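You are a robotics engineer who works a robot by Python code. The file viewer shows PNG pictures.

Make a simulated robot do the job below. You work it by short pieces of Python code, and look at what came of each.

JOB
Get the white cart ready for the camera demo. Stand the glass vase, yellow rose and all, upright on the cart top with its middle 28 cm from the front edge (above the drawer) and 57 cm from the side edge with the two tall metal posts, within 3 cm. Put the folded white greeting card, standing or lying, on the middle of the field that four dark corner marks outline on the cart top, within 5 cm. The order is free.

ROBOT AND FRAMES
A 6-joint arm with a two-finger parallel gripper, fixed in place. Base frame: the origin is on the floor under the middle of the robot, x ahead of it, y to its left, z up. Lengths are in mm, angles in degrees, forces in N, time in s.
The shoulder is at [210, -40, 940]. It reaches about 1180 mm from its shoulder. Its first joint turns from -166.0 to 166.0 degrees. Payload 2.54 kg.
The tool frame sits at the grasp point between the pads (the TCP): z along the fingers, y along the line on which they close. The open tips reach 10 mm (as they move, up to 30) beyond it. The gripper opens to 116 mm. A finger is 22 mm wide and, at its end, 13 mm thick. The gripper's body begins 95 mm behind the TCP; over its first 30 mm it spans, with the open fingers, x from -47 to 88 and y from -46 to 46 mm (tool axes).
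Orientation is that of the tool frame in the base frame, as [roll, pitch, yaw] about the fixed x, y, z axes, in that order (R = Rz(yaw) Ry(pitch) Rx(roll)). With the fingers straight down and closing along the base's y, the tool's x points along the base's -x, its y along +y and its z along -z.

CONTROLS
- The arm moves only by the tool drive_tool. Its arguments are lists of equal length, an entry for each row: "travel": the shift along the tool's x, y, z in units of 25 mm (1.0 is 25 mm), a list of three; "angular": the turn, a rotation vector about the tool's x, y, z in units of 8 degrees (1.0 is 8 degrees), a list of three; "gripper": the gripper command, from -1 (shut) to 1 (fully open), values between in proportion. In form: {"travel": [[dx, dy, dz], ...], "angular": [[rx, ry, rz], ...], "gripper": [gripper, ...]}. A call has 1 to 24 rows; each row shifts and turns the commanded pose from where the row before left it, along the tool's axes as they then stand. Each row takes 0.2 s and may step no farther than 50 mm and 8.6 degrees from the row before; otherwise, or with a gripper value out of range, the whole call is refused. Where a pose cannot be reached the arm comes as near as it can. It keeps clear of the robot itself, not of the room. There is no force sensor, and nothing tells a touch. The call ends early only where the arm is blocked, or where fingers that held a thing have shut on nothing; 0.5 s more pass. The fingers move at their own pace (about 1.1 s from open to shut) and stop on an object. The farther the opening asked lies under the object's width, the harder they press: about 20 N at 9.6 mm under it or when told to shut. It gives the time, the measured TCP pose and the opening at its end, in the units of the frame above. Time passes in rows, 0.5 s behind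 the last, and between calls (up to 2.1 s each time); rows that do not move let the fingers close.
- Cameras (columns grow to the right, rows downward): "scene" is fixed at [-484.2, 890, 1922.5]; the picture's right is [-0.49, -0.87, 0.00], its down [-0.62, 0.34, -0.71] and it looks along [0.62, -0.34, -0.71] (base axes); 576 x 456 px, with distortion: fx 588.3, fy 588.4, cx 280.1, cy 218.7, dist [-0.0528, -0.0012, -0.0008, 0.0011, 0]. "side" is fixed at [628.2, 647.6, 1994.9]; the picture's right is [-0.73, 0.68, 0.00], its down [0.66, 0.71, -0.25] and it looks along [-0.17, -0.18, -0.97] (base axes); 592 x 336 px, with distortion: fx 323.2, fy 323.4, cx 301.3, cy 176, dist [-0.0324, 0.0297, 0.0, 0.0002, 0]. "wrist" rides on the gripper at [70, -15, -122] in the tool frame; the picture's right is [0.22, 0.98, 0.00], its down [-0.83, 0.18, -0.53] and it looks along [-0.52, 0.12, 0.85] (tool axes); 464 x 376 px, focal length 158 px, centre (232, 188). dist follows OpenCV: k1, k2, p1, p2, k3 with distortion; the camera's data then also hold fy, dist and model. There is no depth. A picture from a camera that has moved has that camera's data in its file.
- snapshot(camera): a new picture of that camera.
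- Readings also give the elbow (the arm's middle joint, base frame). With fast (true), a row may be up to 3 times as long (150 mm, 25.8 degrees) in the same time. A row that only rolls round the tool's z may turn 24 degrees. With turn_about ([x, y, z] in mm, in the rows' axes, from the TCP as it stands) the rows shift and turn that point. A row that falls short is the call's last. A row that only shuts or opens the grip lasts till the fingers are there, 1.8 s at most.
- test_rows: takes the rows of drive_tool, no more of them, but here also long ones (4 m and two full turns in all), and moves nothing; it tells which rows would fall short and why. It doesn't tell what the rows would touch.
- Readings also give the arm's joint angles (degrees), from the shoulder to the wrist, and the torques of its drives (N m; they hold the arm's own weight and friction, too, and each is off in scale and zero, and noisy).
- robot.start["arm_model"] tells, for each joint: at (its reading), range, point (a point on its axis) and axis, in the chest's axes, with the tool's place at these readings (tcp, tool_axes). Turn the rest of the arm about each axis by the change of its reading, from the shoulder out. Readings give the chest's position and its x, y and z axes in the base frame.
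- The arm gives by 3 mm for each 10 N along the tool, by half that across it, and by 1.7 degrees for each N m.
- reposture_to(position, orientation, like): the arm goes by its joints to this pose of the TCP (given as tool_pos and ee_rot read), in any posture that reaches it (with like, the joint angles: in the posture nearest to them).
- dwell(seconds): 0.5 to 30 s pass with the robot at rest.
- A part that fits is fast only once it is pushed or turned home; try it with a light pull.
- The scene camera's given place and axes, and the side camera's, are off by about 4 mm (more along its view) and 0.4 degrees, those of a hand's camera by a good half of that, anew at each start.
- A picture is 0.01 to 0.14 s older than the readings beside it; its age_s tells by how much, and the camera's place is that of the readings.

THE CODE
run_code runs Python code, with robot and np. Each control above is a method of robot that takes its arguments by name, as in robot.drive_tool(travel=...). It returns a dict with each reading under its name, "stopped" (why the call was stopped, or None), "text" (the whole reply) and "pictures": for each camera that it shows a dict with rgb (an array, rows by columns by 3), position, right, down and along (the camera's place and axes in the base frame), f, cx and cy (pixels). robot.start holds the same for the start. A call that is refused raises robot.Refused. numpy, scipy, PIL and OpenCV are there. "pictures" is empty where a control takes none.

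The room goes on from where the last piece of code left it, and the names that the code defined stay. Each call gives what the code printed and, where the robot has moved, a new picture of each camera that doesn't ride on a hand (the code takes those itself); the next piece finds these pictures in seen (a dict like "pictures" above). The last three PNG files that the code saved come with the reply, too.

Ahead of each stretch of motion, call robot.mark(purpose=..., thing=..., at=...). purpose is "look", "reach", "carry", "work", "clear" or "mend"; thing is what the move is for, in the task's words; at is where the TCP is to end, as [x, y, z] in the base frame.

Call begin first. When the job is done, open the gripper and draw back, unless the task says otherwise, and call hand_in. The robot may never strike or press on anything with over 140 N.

Request:
begin()

```text
The code runs in /workdir/runs/start0.
clock: 0.0
tool_pos: [395.1, 57.8, 1197.4]
ee_rot: [179.9, 0.1, -180.0]
width: 115.8
joint angles: [-28.2, -35.6, 0.0, 69.0, 0.0, 89.9, 28.2]
joint torques: [-1.14, 3.11, 1.0, -15.13, 0.05, 0.12, -0.18]
elbow: [-19.6, -161.9, 1304.9]
chest position: [210.9, -0.1, 938.6]
chest axes: [[1.0, 0.0004, -0.0004], [-0.0004, 1.0, 0.0003], [0.0004, -0.0003, 1.0]]
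at 0 s; pictures: scene, side
```

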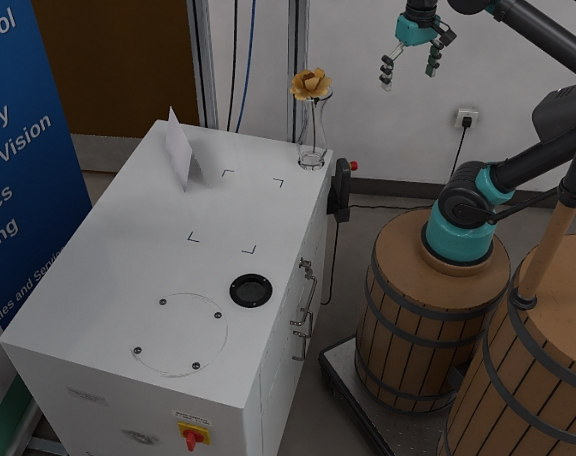

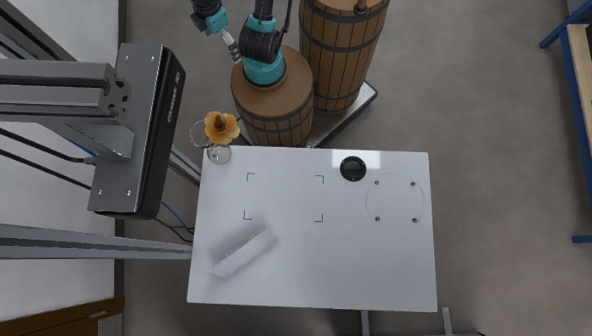

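```python
import cv2, json
from PIL import Image
s=robot.start
for k,v in s.items():
    if k!='pictures': print(k,v)
for k,v in s['pictures'].items():
    print(k,{a:b for a,b in v.items() if a!='rgb'})
P={c:robot.snapshot(camera=c)['pictures'][c] for c in ['scene','side','wrist']}
print({a:b for a,b in P['wrist'].items() if a!='rgb'})
def sv(p,name,box=None,sc=3):
    im=p['rgb'] if isinstance(p,dict) else p
    if box: im=im[box[1]:box[3],box[0]:box[2]]
    Image.fromarray(cv2.resize(np.asarray(im,np.uint8),None,fx=sc,fy=sc,interpolation=cv2.INTER_CUBIC)).save(name)
sv(P['scene'],'scene.png',sc=2.5); sv(P['side'],'side.png',sc=2.5); sv(P['wrist'],'wrist.png',sc=2.5)
```

```text
stopped None
text clock: 0.0
tool_pos: [395.1, 57.8, 1197.4]
ee_rot: [179.9, 0.1, -180.0]
width: 115.8
joint angles: [-28.2, -35.6, 0.0, 69.0, 0.0, 89.9, 28.2]
joint torques: [-1.14, 3.11, 1.0, -15.13, 0.05, 0.12, -0.18]
elbow: [-19.6, -161.9, 1304.9]
chest position: [210.9, -0.1, 938.6]
chest axes: [[1.0, 0.0004, -0.0004], [-0.0004, 1.0, 0.0003], [0.0004, -0.0003, 1.0]]
clock 0.0
tool_pos [395.1, 57.8, 1197.4]
ee_rot [179.9, 0.1, -180.0]
width 115.8
joint angles [-28.2, -35.6, 0.0, 69.0, 0.0, 89.9, 28.2]
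joint torques [-1.14, 3.11, 1.0, -15.13, 0.05, 0.12, -0.18]
elbow [-19.6, -161.9, 1304.9]
chest position [210.9, -0.1, 938.6]
chest axes [[1.0, 0.0004, -0.0004], [-0.0004, 1.0, 0.0003], [0.0004, -0.0003, 1.0]]
arm_model {'at': [-28.18, -35.6, 0.0, 68.99, -0.02, 89.94, 28.16], 'range': [[-164.0, 164.0], [-52.0, 84.0], [0.0, 0.0], [28.0, 167.0], [-164.0, 164.0], [-115.0, 115.0], [-172.0, 172.0]], 'point': [[-0.3, -39.8, -159.2], [-0.4, -39.7, 0.8], [-69.0, -76.4, 109.4], [-229.0, -162.0, 362.7], [95.8, 12.1, 504.4], [184.0, 59.3, 504.4], [184.1, 59.3, 439.4]], 'axis': [[0.0004, -0.0003, -1.0], [0.0, 0.0, 0.0], [0.0, 0.0, 0.0], [0.0, 0.0, 0.0], [0.8815, 0.4722, 0.0002], [-0.4722, 0.8815, -0.0007], [0.0014, -0.0001, -1.0]], 'slides': [False, False, False, False, False, False, False], 'tcp': [184.3, 59.3, 259.4], 'tool_axes': [[-1.0, -0.0004, -0.0014], [-0.0004, 1.0, -0.0001], [0.0014, -0.0001, -1.0]]}
scene {'position': array([-484.2,  890. , 1922.5]), 'right': array([-0.4872, -0.8733,  0.    ]), 'down': array([-0.6182,  0.3449, -0.7063]), 'along': array([ 0.6168, -0.3441, -0.7079]), 'f': 588.3, 'cx': 280.1, 'cy': 218.7, 'fy': 588.4, 'dist': array([-0.0528, -0.0012, -0.0008,  0.0011,  0.    ]), 'model': 'radial', 'age_s': 0.044}
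wrist {'position': array([ 327.2,   42.4, 1319.8]), 'right': array([-2.148e-01,  9.766e-01, -2.000e-04]), 'down': array([0.8248, 0.1814, 0.5356]), 'along': array([ 0.5232,  0.1149, -0.8445]), 'f': 158.2, 'cx': 232.0, 'cy': 188.0, 'age_s': 0.036}
side {'position': array([ 628.2,  647.6, 1994.9]), 'right': array([-0.733 ,  0.6802,  0.    ]), 'down': array([ 0.6586,  0.7097, -0.2501]), 'along': array([-0.1701, -0.1834, -0.9682]), 'f': 323.2, 'cx': 301.3, 'cy': 176.0, 'fy': 323.4, 'dist': array([-0.0324,  0.0297,  0.    ,  0.0002,  0.    ]), 'model': 'radial', 'age_s': 0.092}
{'position': array([ 327.2,   42.4, 1319.8]), 'right': array([-2.148e-01,  9.766e-01, -2.000e-04]), 'down': array([0.8248, 0.1814, 0.5356]), 'along': array([ 0.5232,  0.1149, -0.8445]), 'f': 158.2, 'cx': 232.0, 'cy': 188.0, 'age_s': 0.036}
at 0 s; pictures: scene.png, side.png, wrist.png
```

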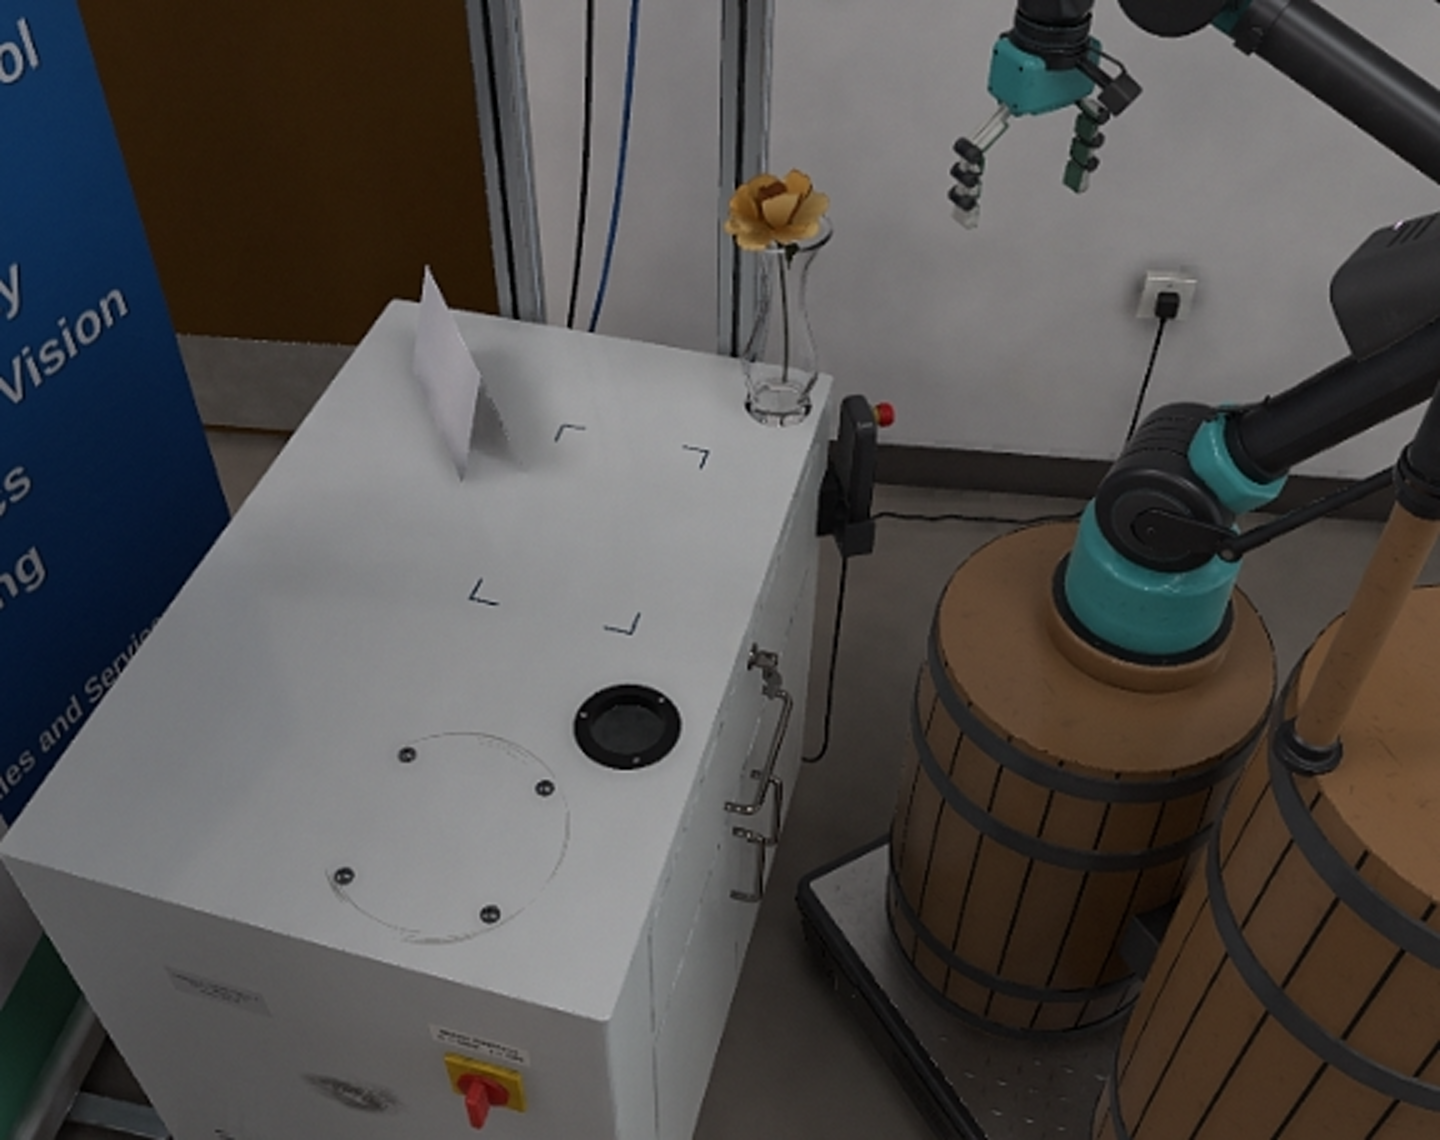

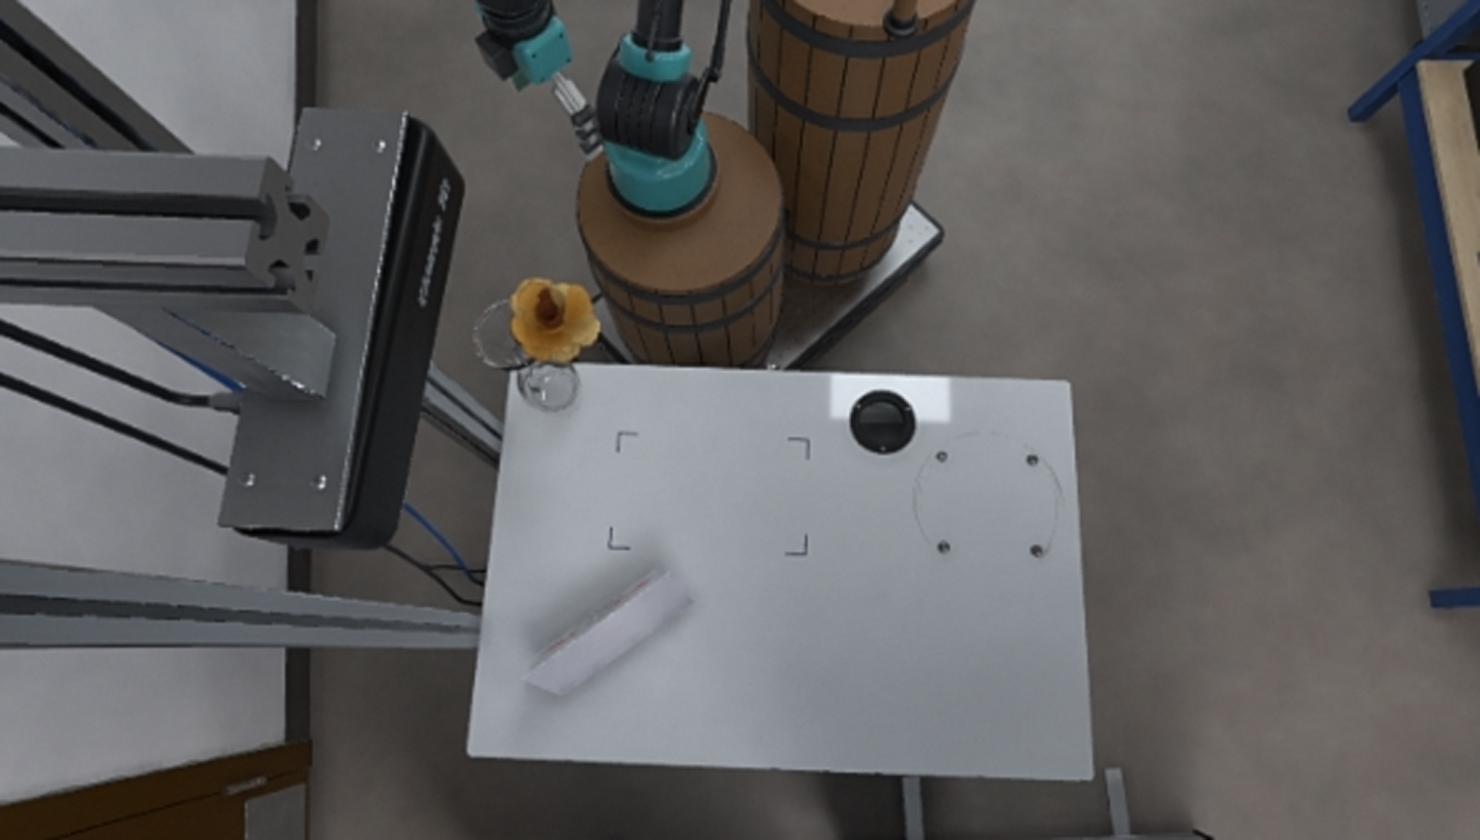

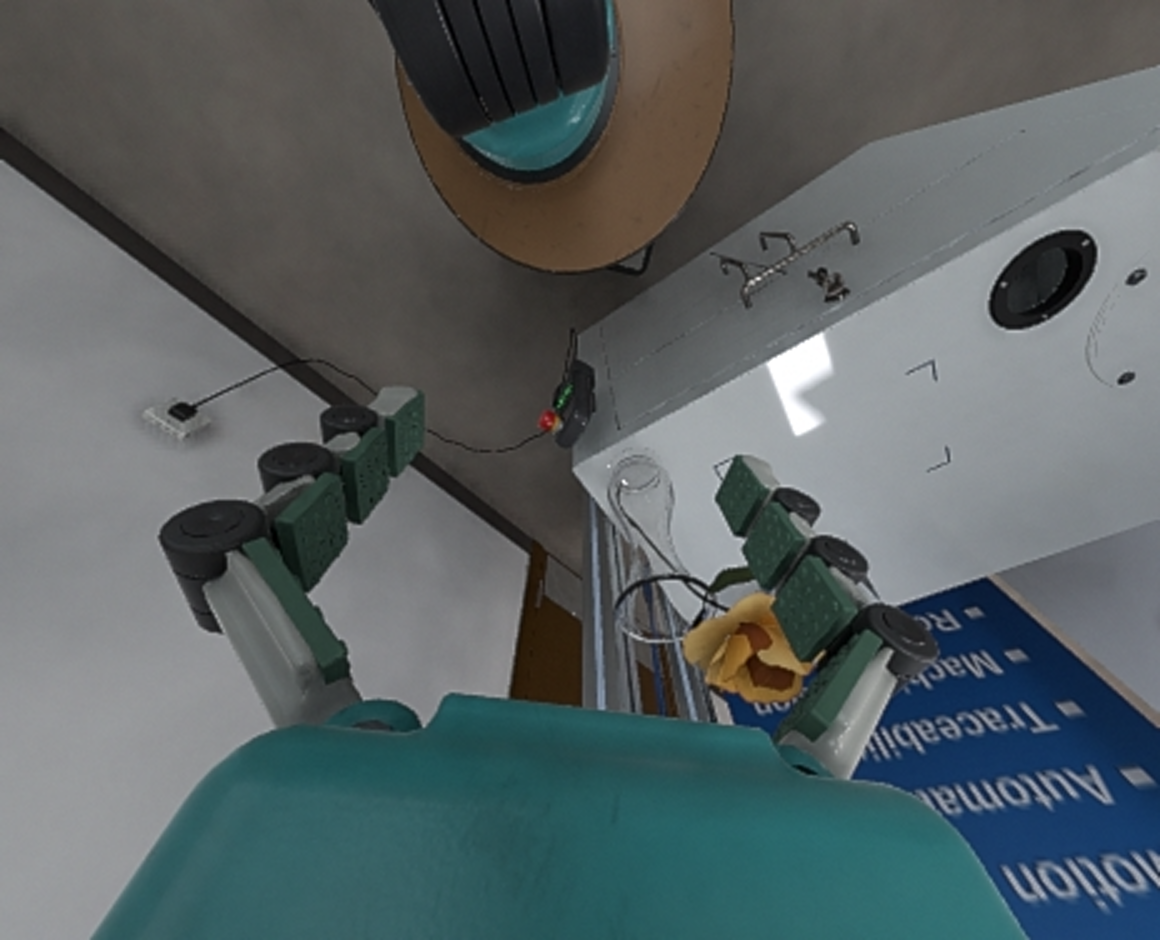

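```python
from scipy.spatial.transform import Rotation as Rot
def Kd(p):
    K=np.array([[p['f'],0,p['cx']],[0,p.get('fy',p['f']),p['cy']],[0,0,1.]])
    return K,np.array(p.get('dist',np.zeros(5)),float)
def Rc(p): return np.array([p['right'],p['down'],p['along']],float)
def ray(p,uv):
    K,d=Kd(p)
    n=cv2.undistortPoints(np.array([[uv]],float),K,d)[0,0]
    v=Rc(p).T@np.array([n[0],n[1],1]); return np.array(p['position'],float),v/np.linalg.norm(v)
def proj(p,X):
    K,d=Kd(p); X=np.atleast_2d(np.array(X,float))
    c=(X-p['position'])@Rc(p).T
    return cv2.projectPoints(c,np.zeros(3),np.zeros(3),K,d)[0][:,0]
def tri(*obs):
    A=np.zeros((3,3));b=np.zeros(3);rs=[ray(p,uv) for p,uv in obs]
    for o,v in rs:
        M=np.eye(3)-np.outer(v,v);A+=M;b+=M@o
    X=np.linalg.solve(A,b)
    return X.round(1),[round(float(np.linalg.norm(np.cross(X-o,v))),1) for o,v in rs]
def onz(p,uv,z):
    o,v=ray(p,uv);return o+v*(z-o[2])/v[2]
def zoom(p,name,box,sc=10,step=10,pts=None,lines=None,gain=None):
    im=np.asarray(p['rgb'],np.uint8)[box[1]:box[3],box[0]:box[2]].astype(np.float32)
    if gain:
        lo,hi=gain; im=(im-lo)*255/(hi-lo)
    im=np.clip(cv2.resize(im,None,fx=sc,fy=sc,interpolation=cv2.INTER_CUBIC),0,255).astype(np.uint8)
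    f=lambda u,v:(int(round((u-box[0]+.5)*sc-.5)),int(round((v-box[1]+.5)*sc-.5)))
    for u in range((box[0]//step+1)*step,box[2],step):
        x=f(u,0)[0];cv2.line(im,(x,0),(x,8),(255,0,0),1);cv2.putText(im,str(u),(x-12,20),0,.4,(255,0,0),1)
        for v in range((box[1]//step+1)*step,box[3],step): cv2.circle(im,f(u,v),1,(255,0,0),-1)
    for v in range((box[1]//step+1)*step,box[3],step):
        y=f(0,v)[1];cv2.line(im,(0,y),(8,y),(255,0,0),1);cv2.putText(im,str(v),(10,y+4),0,.4,(255,0,0),1)
    if pts is not None:
        for q in proj(p,pts): cv2.circle(im,f(*q),2,(0,255,0),-1)
    if lines is not None:
        for L in lines:
            q=proj(p,L)
            for a,b in zip(q[:-1],q[1:]): cv2.line(im,f(*a),f(*b),(0,255,0),1,cv2.LINE_AA)
    Image.fromarray(im).save(name)
def avg(c,n=6):
    ps=[robot.snapshot(camera=c)['pictures'][c] for _ in range(n)]
    p=dict(ps[-1]);p['rgb']=np.mean([q['rgb'] for q in ps],0).round().astype(np.uint8);return p
P={c:avg(c) for c in ['scene','side','wrist']}
zoom(P['scene'],'a.png',(270,55,360,185),sc=8)
zoom(P['side'],'b.png',(175,100,265,190),sc=11)
zoom(P['wrist'],'c.png',(215,165,335,290),sc=8)
```

```text
at 0 s; pictures: a.png, b.png, c.png
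```

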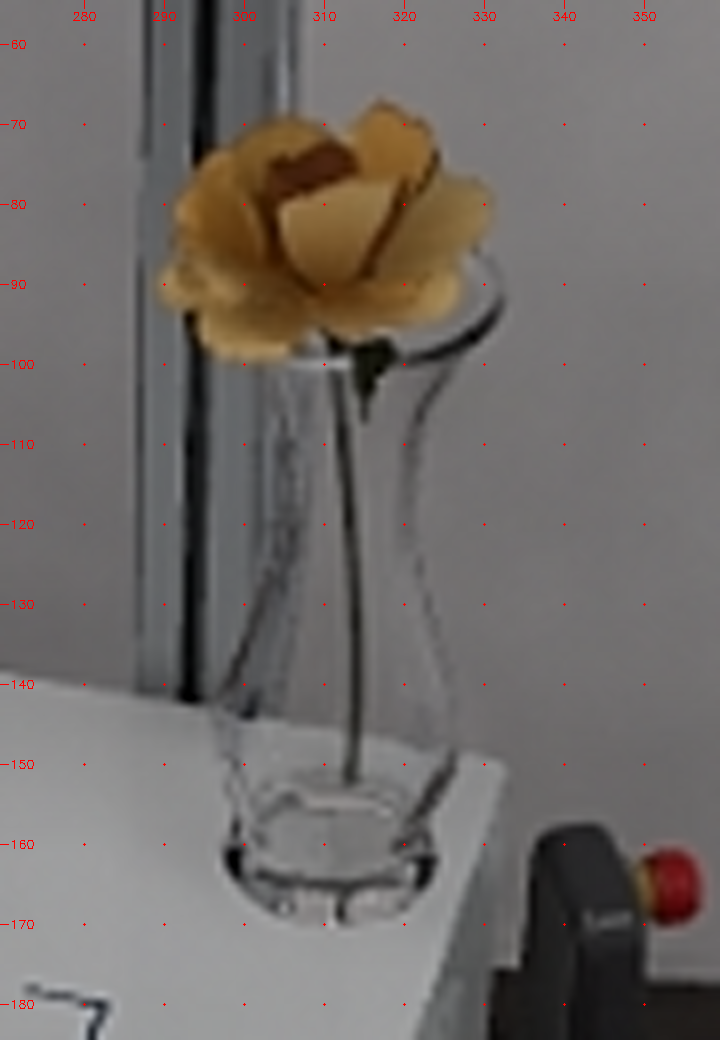

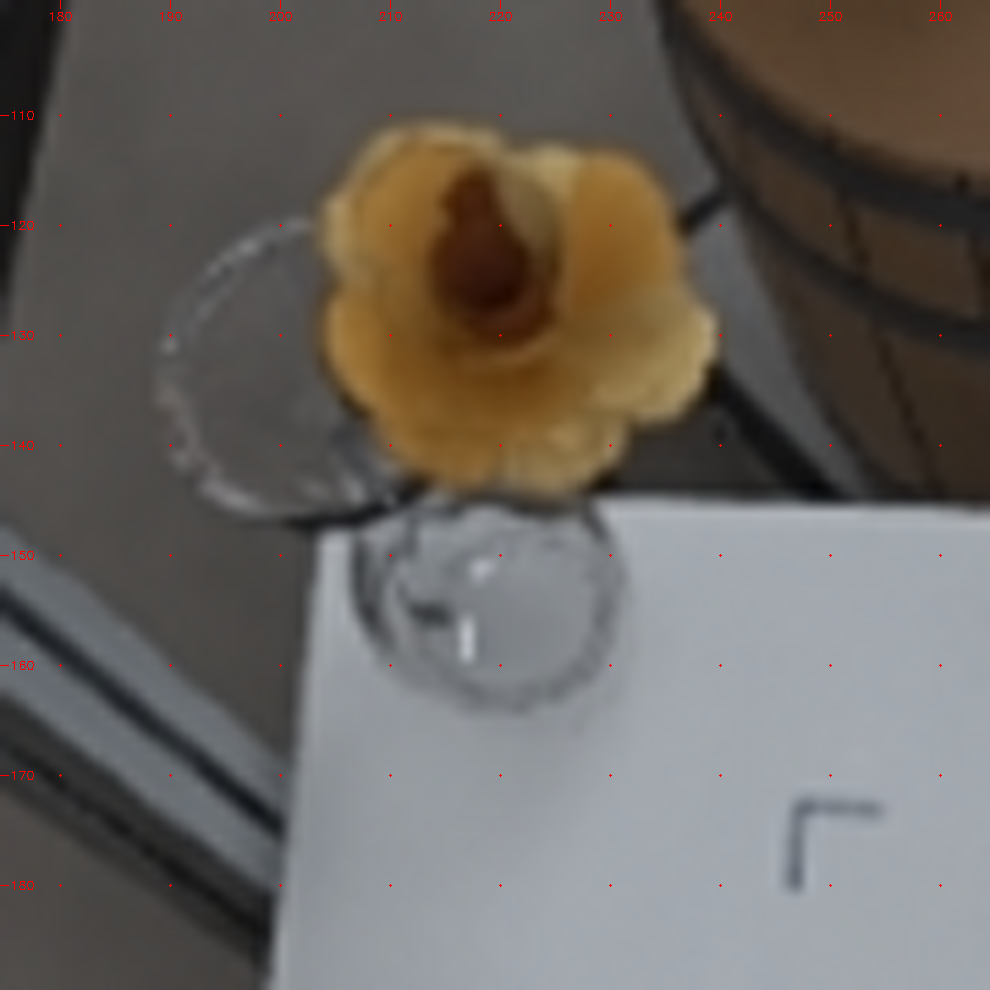

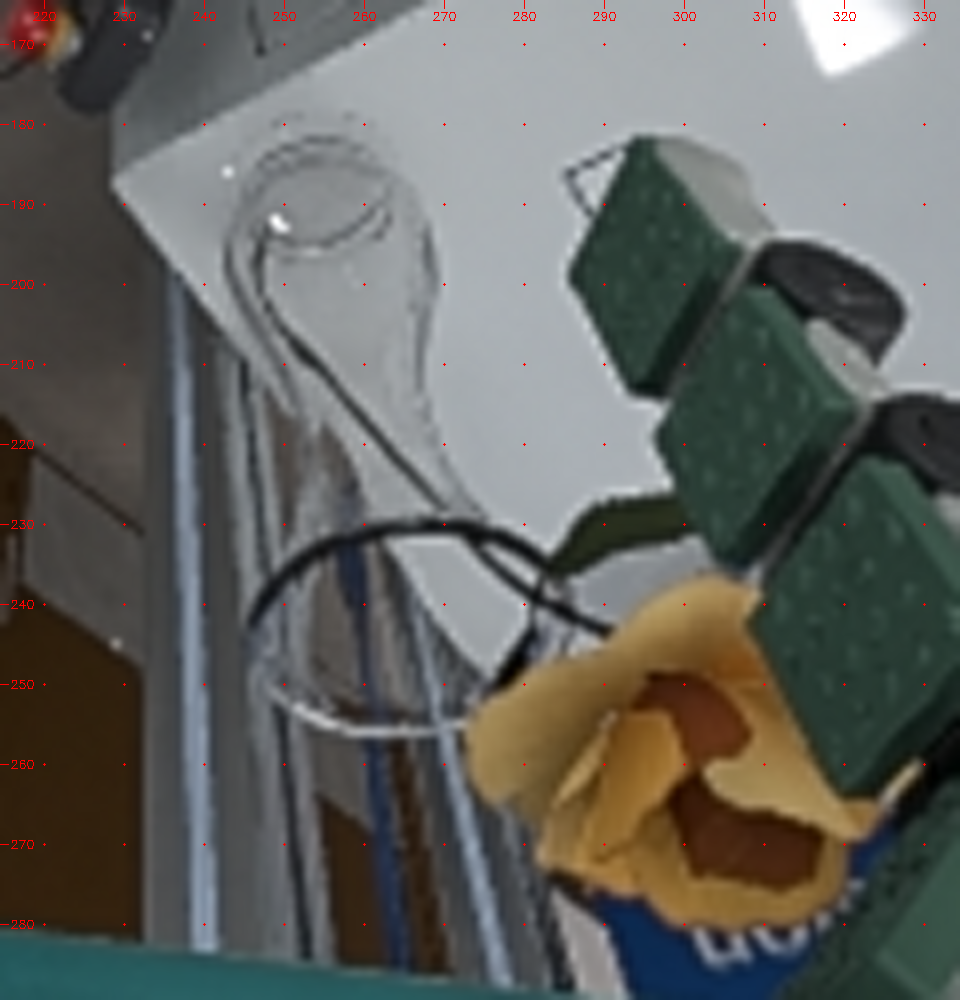

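```python
zoom(P['scene'],'a2.png',(140,95,245,205),sc=10,gain=(60,200))
zoom(P['side'],'b2.png',(180,200,300,310),sc=10,gain=(70,190))
zoom(P['scene'],'c2.png',(175,155,305,265),sc=9)
```

```text
at 0 s; pictures: a2.png, b2.png, c2.png
```

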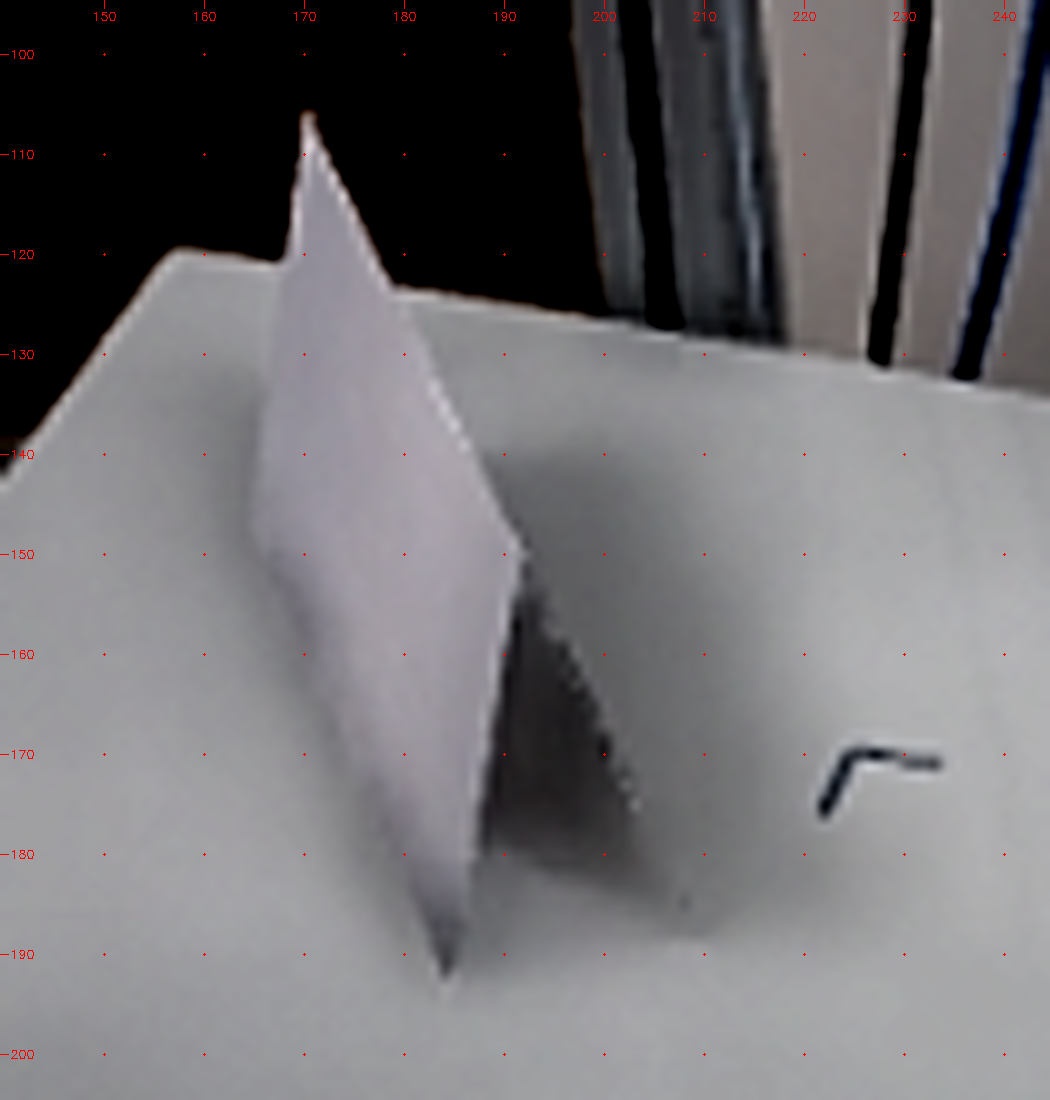

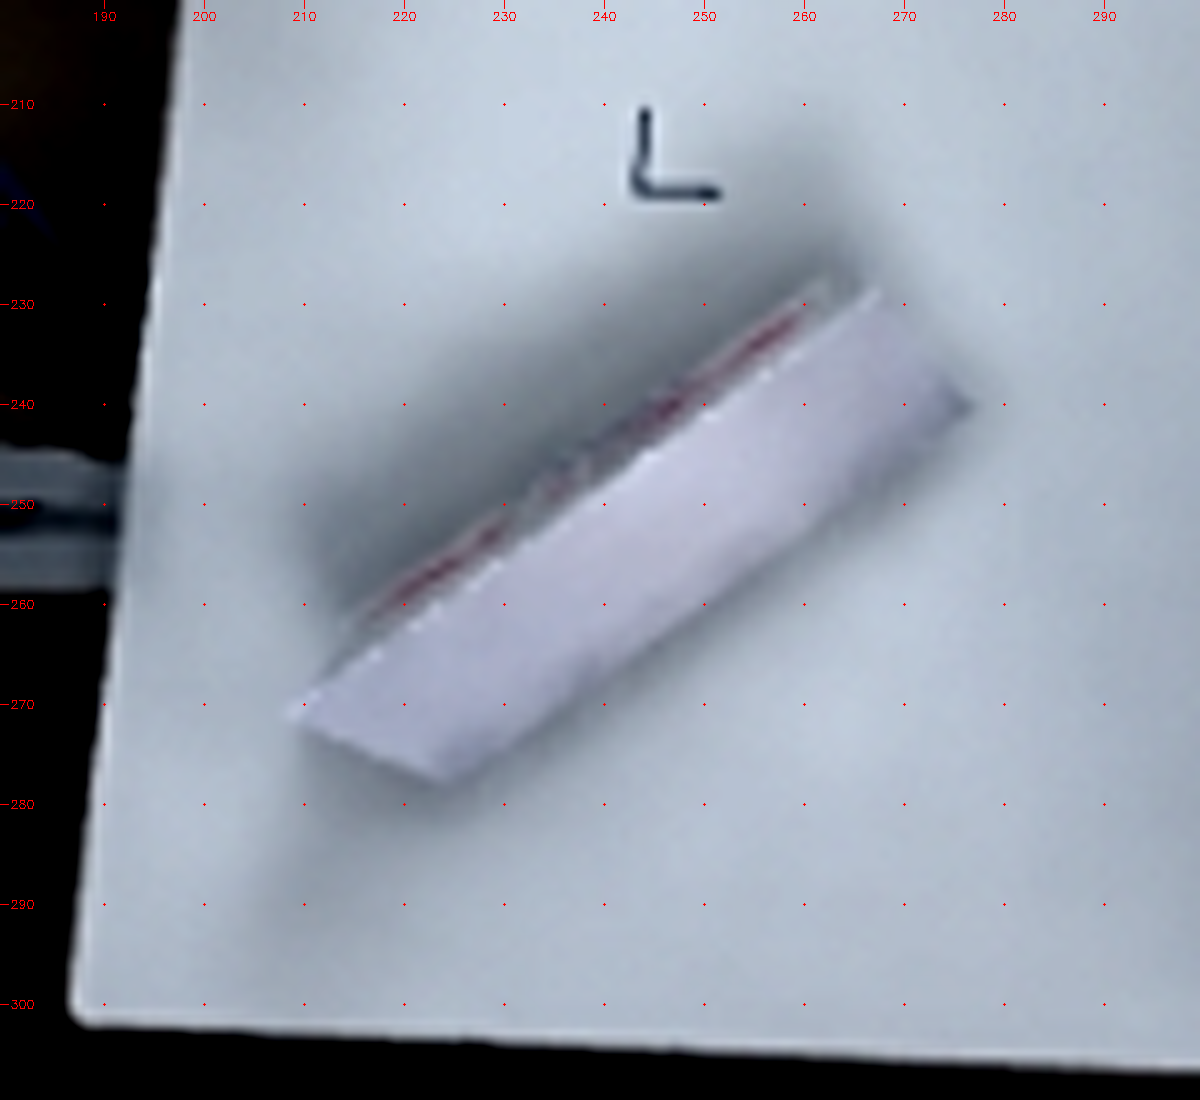

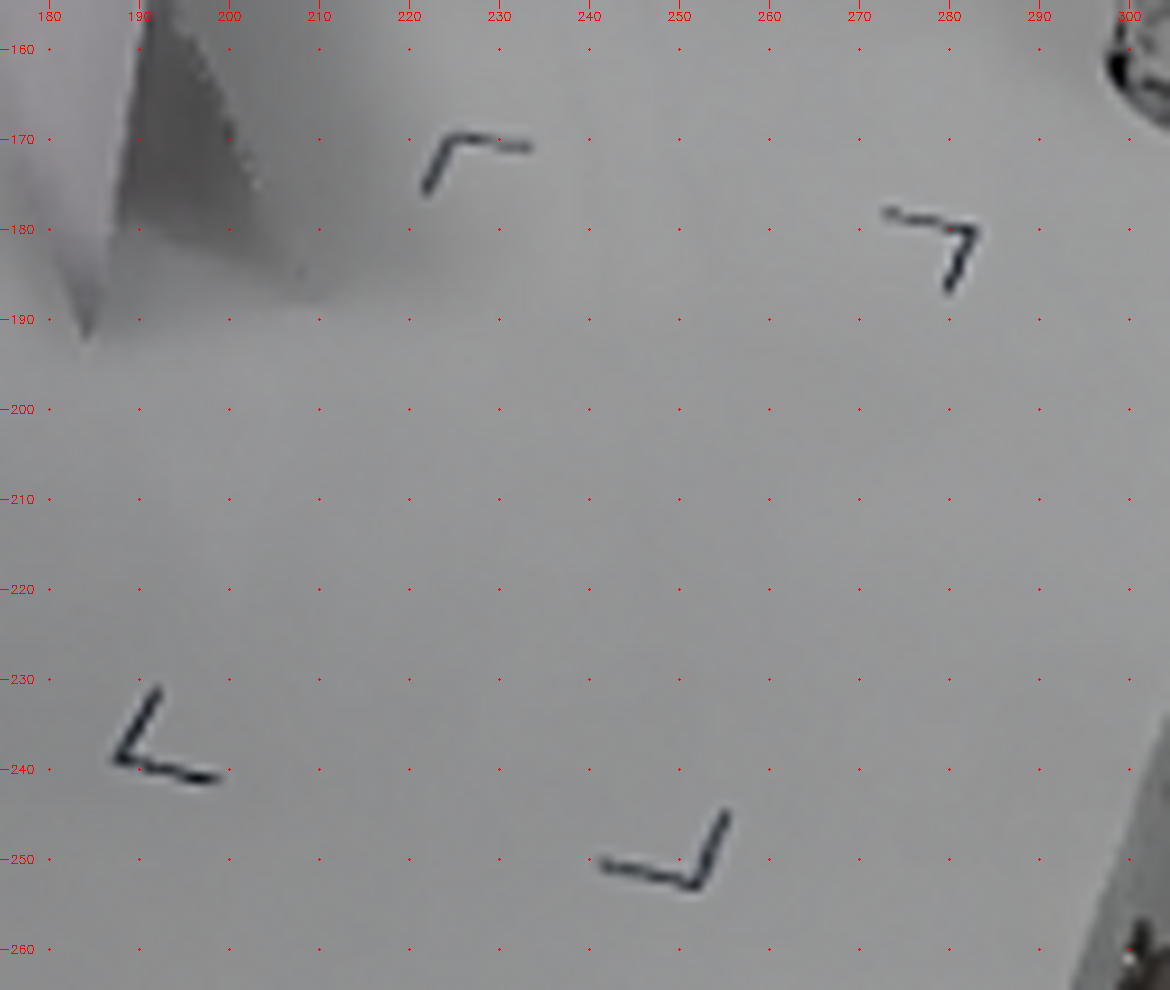

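```python
zoom(P['side'],'a.png',(305,140,445,235),sc=9)
zoom(P['scene'],'b.png',(120,265,285,420),sc=7)
zoom(P['wrist'],'c.png',(350,85,464,200),sc=9)
```

```text
at 0 s; pictures: a.png, b.png, c.png
```

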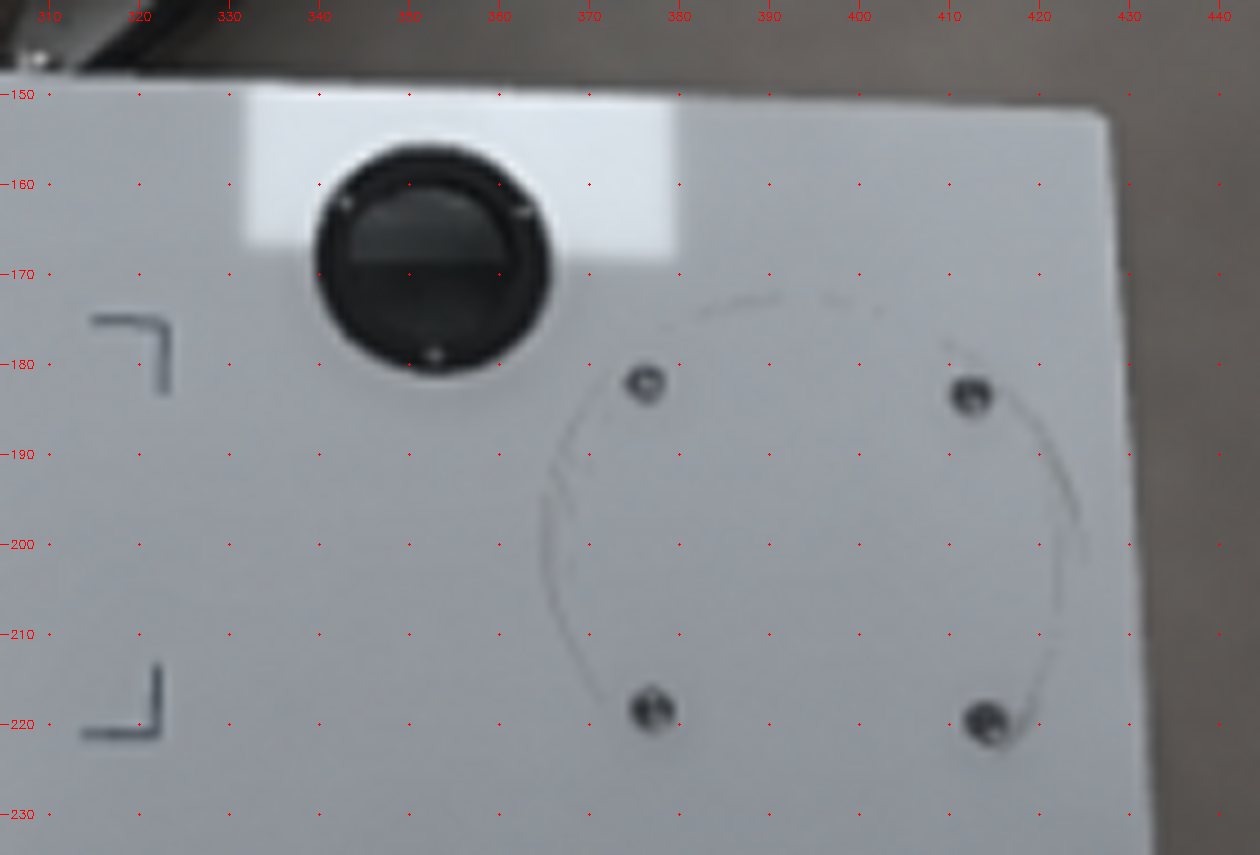

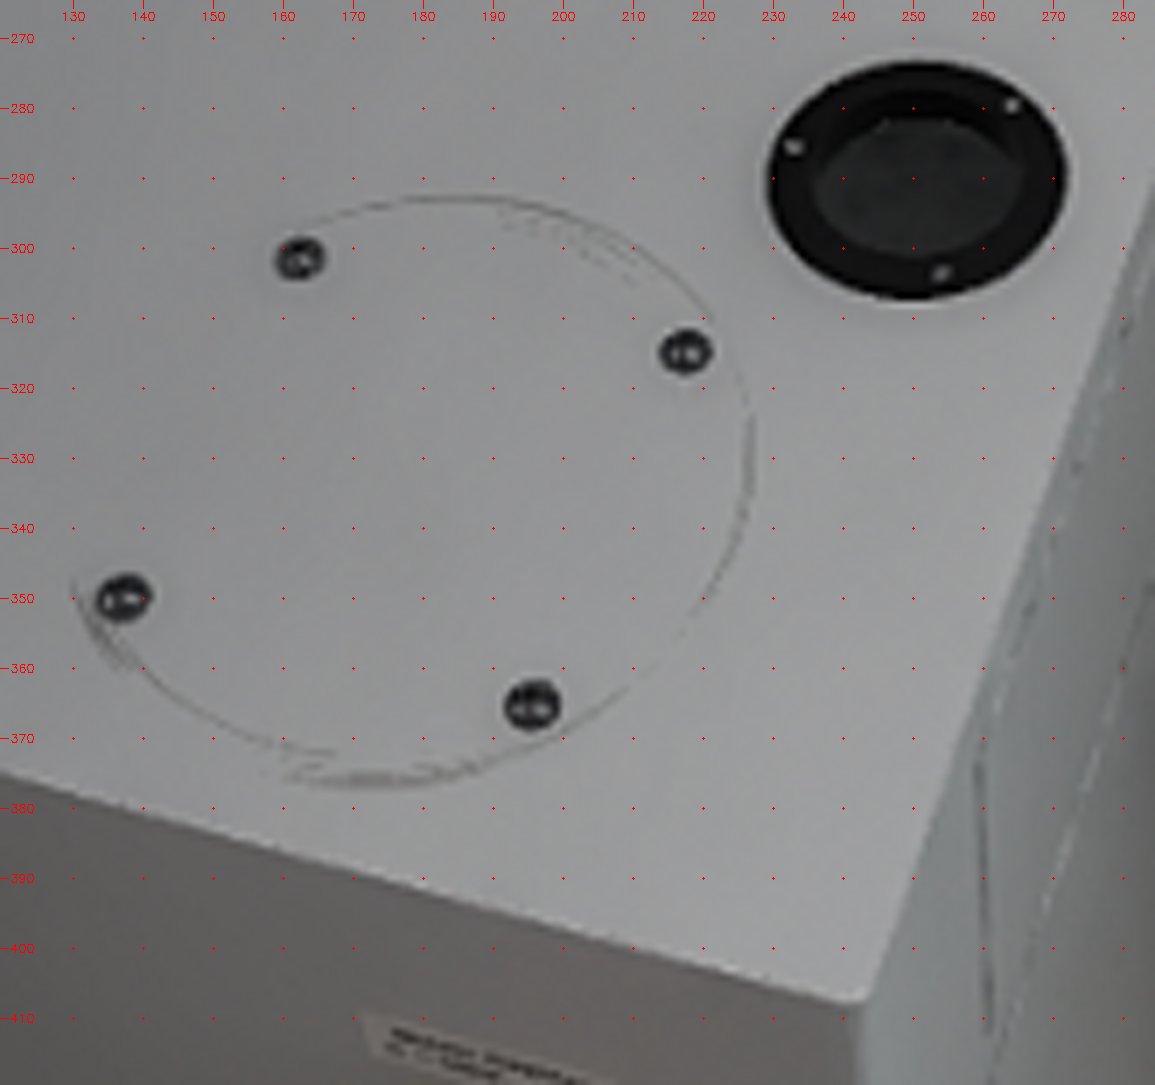

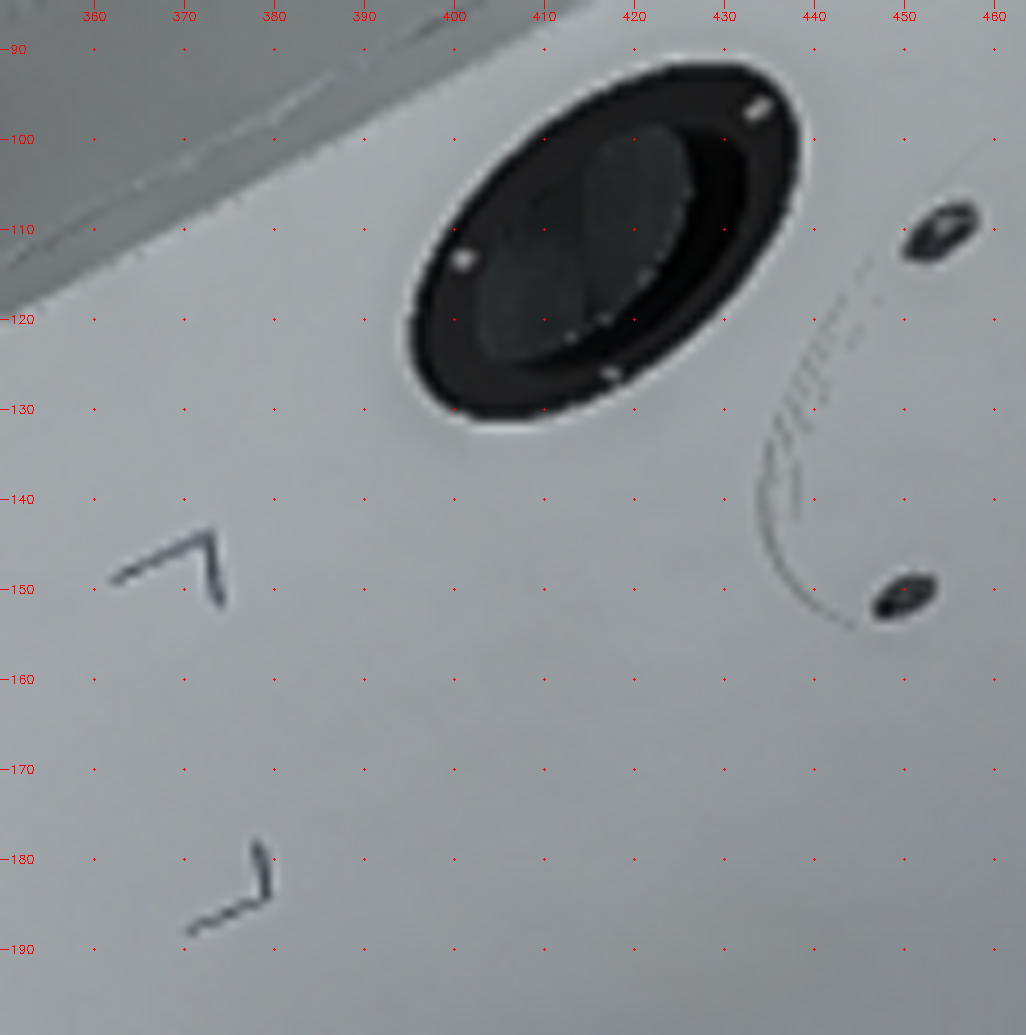

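```python
from scipy.optimize import least_squares
np.set_printoptions(precision=1,suppress=True,linewidth=160)
obs={
'mFP':dict(scene=(283,179.9),side=(247.3,172.6),wrist=(285.3,186.2)),
'mBP':dict(scene=(224.8,169.7),side=(243.3,218.8)),
'mFN':dict(scene=(252.2,253.2),side=(323,175.3),wrist=(372.7,143.8)),
'mBN':dict(scene=(187.6,239),side=(322,221.1),wrist=(379.4,184.2)),
's1':dict(scene=(217.5,314.8),side=(376.3,182.2),wrist=(454.1,110.3)),
's2':dict(scene=(162.4,301.4),side=(377,218.5),wrist=(450.1,150.8)),
's3':dict(scene=(195.6,365.3),side=(412.5,183.5)),
's4':dict(scene=(137.3,350),side=(414.2,219.9)),
'r1':dict(scene=(264.1,279.5),side=(343,162),wrist=(401,113.3)),
'r2':dict(scene=(254,303.6),side=(362.6,163),wrist=(433.8,96.6)),
'r3':dict(scene=(233,285.5),side=(352.9,179),wrist=(417.5,126)),
'cFP':dict(scene=(333.2,150),side=(203.8,144.3),wrist=(228,187.5)),
'cBP':dict(scene=(156.5,119),side=(186.3,302.2)),
'cFN':dict(scene=(242.9,408.6),side=(427.6,151.8)),
'k1':dict(scene=(170.3,105.6),side=(208.2,271)),
'k2':dict(scene=(192,149.8),side=(267.6,228.6)),
'k3':dict(scene=(184.2,192.7),side=(277,240.3)),
'k4':dict(scene=(164.7,147.5),side=(224,278)),
}
for k,o in obs.items(): print(k,*tri(*[(P[c],uv) for c,uv in o.items()]))
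cams=['scene','side','wrist']
def adj(p,d):
    q=dict(p);R=Rot.from_rotvec(np.radians(d[3:])).as_matrix()
    q['position']=np.array(p['position'])+d[:3]
    for a in ['right','down','along']: q[a]=R@np.array(p[a])
    return q
keys=list(obs)
X0=np.array([tri(*[(P[c],uv) for c,uv in obs[k].items()])[0] for k in keys])
def res(x):
    D=x[:18].reshape(3,6);X=x[19:].reshape(-1,3);z=x[18];r=[]
    Q={c:adj(P[c],D[i]) for i,c in enumerate(cams)}
    for k,Xk in zip(keys,X):
        sg=.3 if k[0] in 'msr' else .7
        for c,uv in obs[k].items(): r+=list((proj(Q[c],Xk)[0]-uv)/sg)
        if k[0] in 'mc' or k in('k3','k4'): r.append((Xk[2]-z)/.5)
    for i,sg in enumerate([1,1,.55]): r+=list(D[i,:3]/(3.5*sg))+list(D[i,3:]/(.3*sg))
    return np.array(r)
sol=least_squares(res,np.r_[np.zeros(18),850,X0.ravel()],diff_step=None,x_scale='jac',jac='3-point')
D=sol.x[:18].reshape(3,6);print(np.array2string(D,precision=2),sol.x[18],sol.cost)
cov=np.linalg.inv(sol.jac.T@sol.jac);print('sd',np.sqrt(np.diag(cov))[18:25])
XX=dict(zip(keys,sol.x[19:].reshape(-1,3)))
for k in keys: print(k,XX[k])
Q={c:adj(P[c],D[i]) for i,c in enumerate(cams)}
```

```text
mFP [568.2 288.2 855.4] [5.2, 4.2, 4.1]
mBP [684.3 411.1 860.5] [3.2, 3.2]
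mFN [373.1 484.3 853.8] [4.5, 5.1, 4.0]
mBN [491.1 602.6 854.2] [5.7, 5.4, 4.3]
s1 [248.4 635.  854. ] [4.4, 4.5, 3.5]
s2 [341.7 728.3 854.3] [4.5, 4.5, 3.5]
s3 [154.  729.4 860.8] [2.8, 2.8]
s4 [246.8 822.2 860.3] [2.8, 2.8]
r1 [284.8 498.8 857.3] [4.3, 4.9, 3.7]
r2 [234.3 550.8 857.1] [4.8, 4.8, 3.6]
r3 [303.2 569.2 857. ] [5.0, 4.7, 3.6]
cFP [615.4  94.6 855. ] [4.7, 3.2, 3.0]
cBP [1001.6  493.3  863.4] [3.1, 3.1]
cFN [ 22.3 686.8 859.2] [3.2, 3.2]
k1 [855.3 487.1 997. ] [3.1, 3.1]
k2 [642.2 513.  999. ] [2.5, 2.5]
k3 [647.  547.5 864.5] [3.6, 3.6]
k4 [861.9 519.6 858.8] [4.4, 4.4]
[[-0.82 -0.89 -1.16 -0.11  0.11 -0.06]
 [ 2.24 -0.03  0.17  0.03 -0.2   0.04]
 [-0.43  0.28  0.3   0.03 -0.01  0.  ]] 851.0250904440779 6.754619447614685
sd [3.4 2.7 2.3 3.5 3.  2.6 3.5]
mFP [570.6 286.6 851.2]
mBP [689.9 406.6 850.9]
mFN [374.4 483.1 851. ]
mBN [492.9 601.9 851.2]
s1 [249.3 634.  851.6]
s2 [342.8 727.5 851.9]
s3 [156.1 727.4 851.1]
s4 [249.5 820.9 850.7]
r1 [285.8 497.7 854.5]
r2 [235.2 549.9 854.6]
r3 [304.2 568.4 854.6]
cFP [617.9  92.4 851. ]
cBP [1011.8  488.8  851. ]
cFN [ 23.2 685.  851. ]
k1 [863.1 482.9 986.6]
k2 [647.6 509.3 989.7]
k3 [654.1 543.6 851.1]
k4 [868.  516.5 851. ]
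at 0 s; pictures: none, as the robot has not moved
```

```python
ZT=851.
O=XX['cFP'][:2];U=XX['cFN'][:2]-O;V=XX['cBP'][:2]-O;print(np.linalg.norm(U),np.linalg.norm(V),np.degrees(np.arctan2(U[1],U[0])),np.degrees(np.arctan2(V[1],V[0])))
U/=np.linalg.norm(U);V/=np.linalg.norm(V)
cart=lambda X:np.array([(np.array(X)[:2]-O)@U,(np.array(X)[:2]-O)@V])
VT=O+570*U+280*V; MT=np.mean([XX[k] for k in keys if k[0]=='m'],0)[:2]
print(VT,MT,cart(MT))
print('base',onz(Q['scene'],(310.7,162),ZT),onz(Q['side'],(221,154.8),ZT),onz(Q['wrist'],(254,187),ZT))
print('rim',tri((Q['scene'],(315,91)),(Q['side'],(203,133.3)),(Q['wrist'],(269,243))))
print('rose',tri((Q['scene'],(310,81)),(Q['side'],(221,127)),(Q['wrist'],(303,260))))
print('leaf',tri((Q['scene'],(315,107)),(Q['wrist'],(300,228))))
def circ(c,r,z,n=40):
    t=np.linspace(0,2*np.pi,n);return np.c_[c[0]+r*np.cos(t),c[1]+r*np.sin(t),np.full(n,z)]
def sil(p,uv,c):
    o,v=ray(p,uv);t=((np.array(c)-o[:2])@v[:2])/(v[:2]@v[:2]);X=o+t*v
    return round(float(v[0]*(X[1]-c[1])-v[1]*(X[0]-c[0]))/np.linalg.norm(v[:2]),1),round(X[2]-ZT,1)
rim={'scene':[(332.3,91),(330,95.5),(325,98.3),(320,99.6),(310,99.8),(330,86)],'side':[(189,134),(190,130),(193,124.5),(197,121.6),(202,119.8),(191,141),(195,144.7),(202,147),(208,146.5)],
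'wrist':[(246,242.5),(250,236.5),(256,232.8),(262,230.8),(270,230.2),(278,232.8),(282,235),(247,248),(252,253.3),(260,256),(270,255.6)]}
def rr(x): return [np.linalg.norm(onz(Q[c],uv,x[2])[:2]-x[:2])-x[3] for c in rim for uv in rim[c]]
s2=least_squares(rr,[600,170,1080,40]);print('rimfit',s2.x,s2.fun)
VC=s2.x[:2]
for c,l in dict(scene=[(326,101),(322,107),(320.7,115),(320.7,122),(322.5,130),(325,137),(326.7,144),(326.5,150),(324,161),(304,105),(305,112),(304,122),(301.5,130),(297.5,139),(296.3,145),(297.5,152),(297.5,161)],
  wrist=[(242.7,195),(243.5,202),(247,209),(251,217),(252.5,224),(268.7,196),(268,203),(267,212),(268.5,220),(273,227)]).items():
    print(c,[sil(Q[c],uv,VC) for uv in l])
```

```text
839.5148090959643 558.851221562305 135.09920843894272 45.18208238535647
[411.5 693.3] [531.9 444.6] [309.5 189.3]
base [600.7 179.1 851. ] [597.7 168.2 851. ] [597. 181. 851.]
rim (array([ 597.1,  181.6, 1089.6]), [2.0, 5.1, 5.2])
rose (array([ 554.9,  225. , 1150.5]), [4.1, 4.4, 1.8])
leaf (array([ 526. ,  224.1, 1098. ]), [0.9, 0.9])
rimfit [ 599.1  179.2 1089.1   44.1] [ 1.   0.2 -0.7 -0.9  0.6  1.5  0.5 -0.4  0.6 -0.1 -0.2  0.3 -0.3  0.2  1.5  0.  -0.  -0.1  0.3  0.6 -1.2 -0.5 -1.4 -1.2 -0.5  0. ]
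scene [(np.float64(-30.8), np.float64(208.1)), (np.float64(-21.4), np.float64(188.8)), (np.float64(-19.3), np.float64(163.4)), (np.float64(-20.4), np.float64(140.9)), (np.float64(-26.6), np.float64(115.0)), (np.float64(-34.7), np.float64(92.2)), (np.float64(-40.7), np.float64(68.8)), (np.float64(-41.3), np.float64(47.9)), (np.float64(-36.6), np.float64(7.9)), (np.float64(25.8), np.float64(192.7)), (np.float64(22.5), np.float64(170.8)), (np.float64(24.1), np.float64(138.6)), (np.float64(30.1), np.float64(112.0)), (np.float64(40.2), np.float64(81.4)), (np.float64(43.0), np.float64(60.6)), (np.float64(39.1), np.float64(36.0)), (np.float64(38.4), np.float64(3.5))]
wrist [(np.float64(-39.6), np.float64(39.7)), (np.float64(-39.3), np.float64(77.7)), (np.float64(-31.2), np.float64(111.4)), (np.float64(-23.1), np.float64(145.9)), (np.float64(-21.9), np.float64(172.3)), (np.float64(40.5), np.float64(73.4)), (np.float64(32.2), np.float64(103.1)), (np.float64(22.4), np.float64(137.9)), (np.float64(20.6), np.float64(168.3)), (np.float64(26.5), np.float64(194.8))]
at 0 s; pictures: none, as the robot has not moved
```

```python
VC=np.array([599.5,179.7])
prof=[(0,35),(55,42),(110,29),(155,21),(190,23.5),(238,44)]
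L=[circ(VC,r,ZT+h) for h,r in prof]
zoom(Q['scene'],'a.png',(270,55,360,185),sc=8,lines=L)
zoom(Q['side'],'b.png',(175,100,265,190),sc=11,lines=L)
zoom(Q['wrist'],'c.png',(215,165,335,290),sc=8,lines=L)
```

```text
at 0 s; pictures: a.png, b.png, c.png
```

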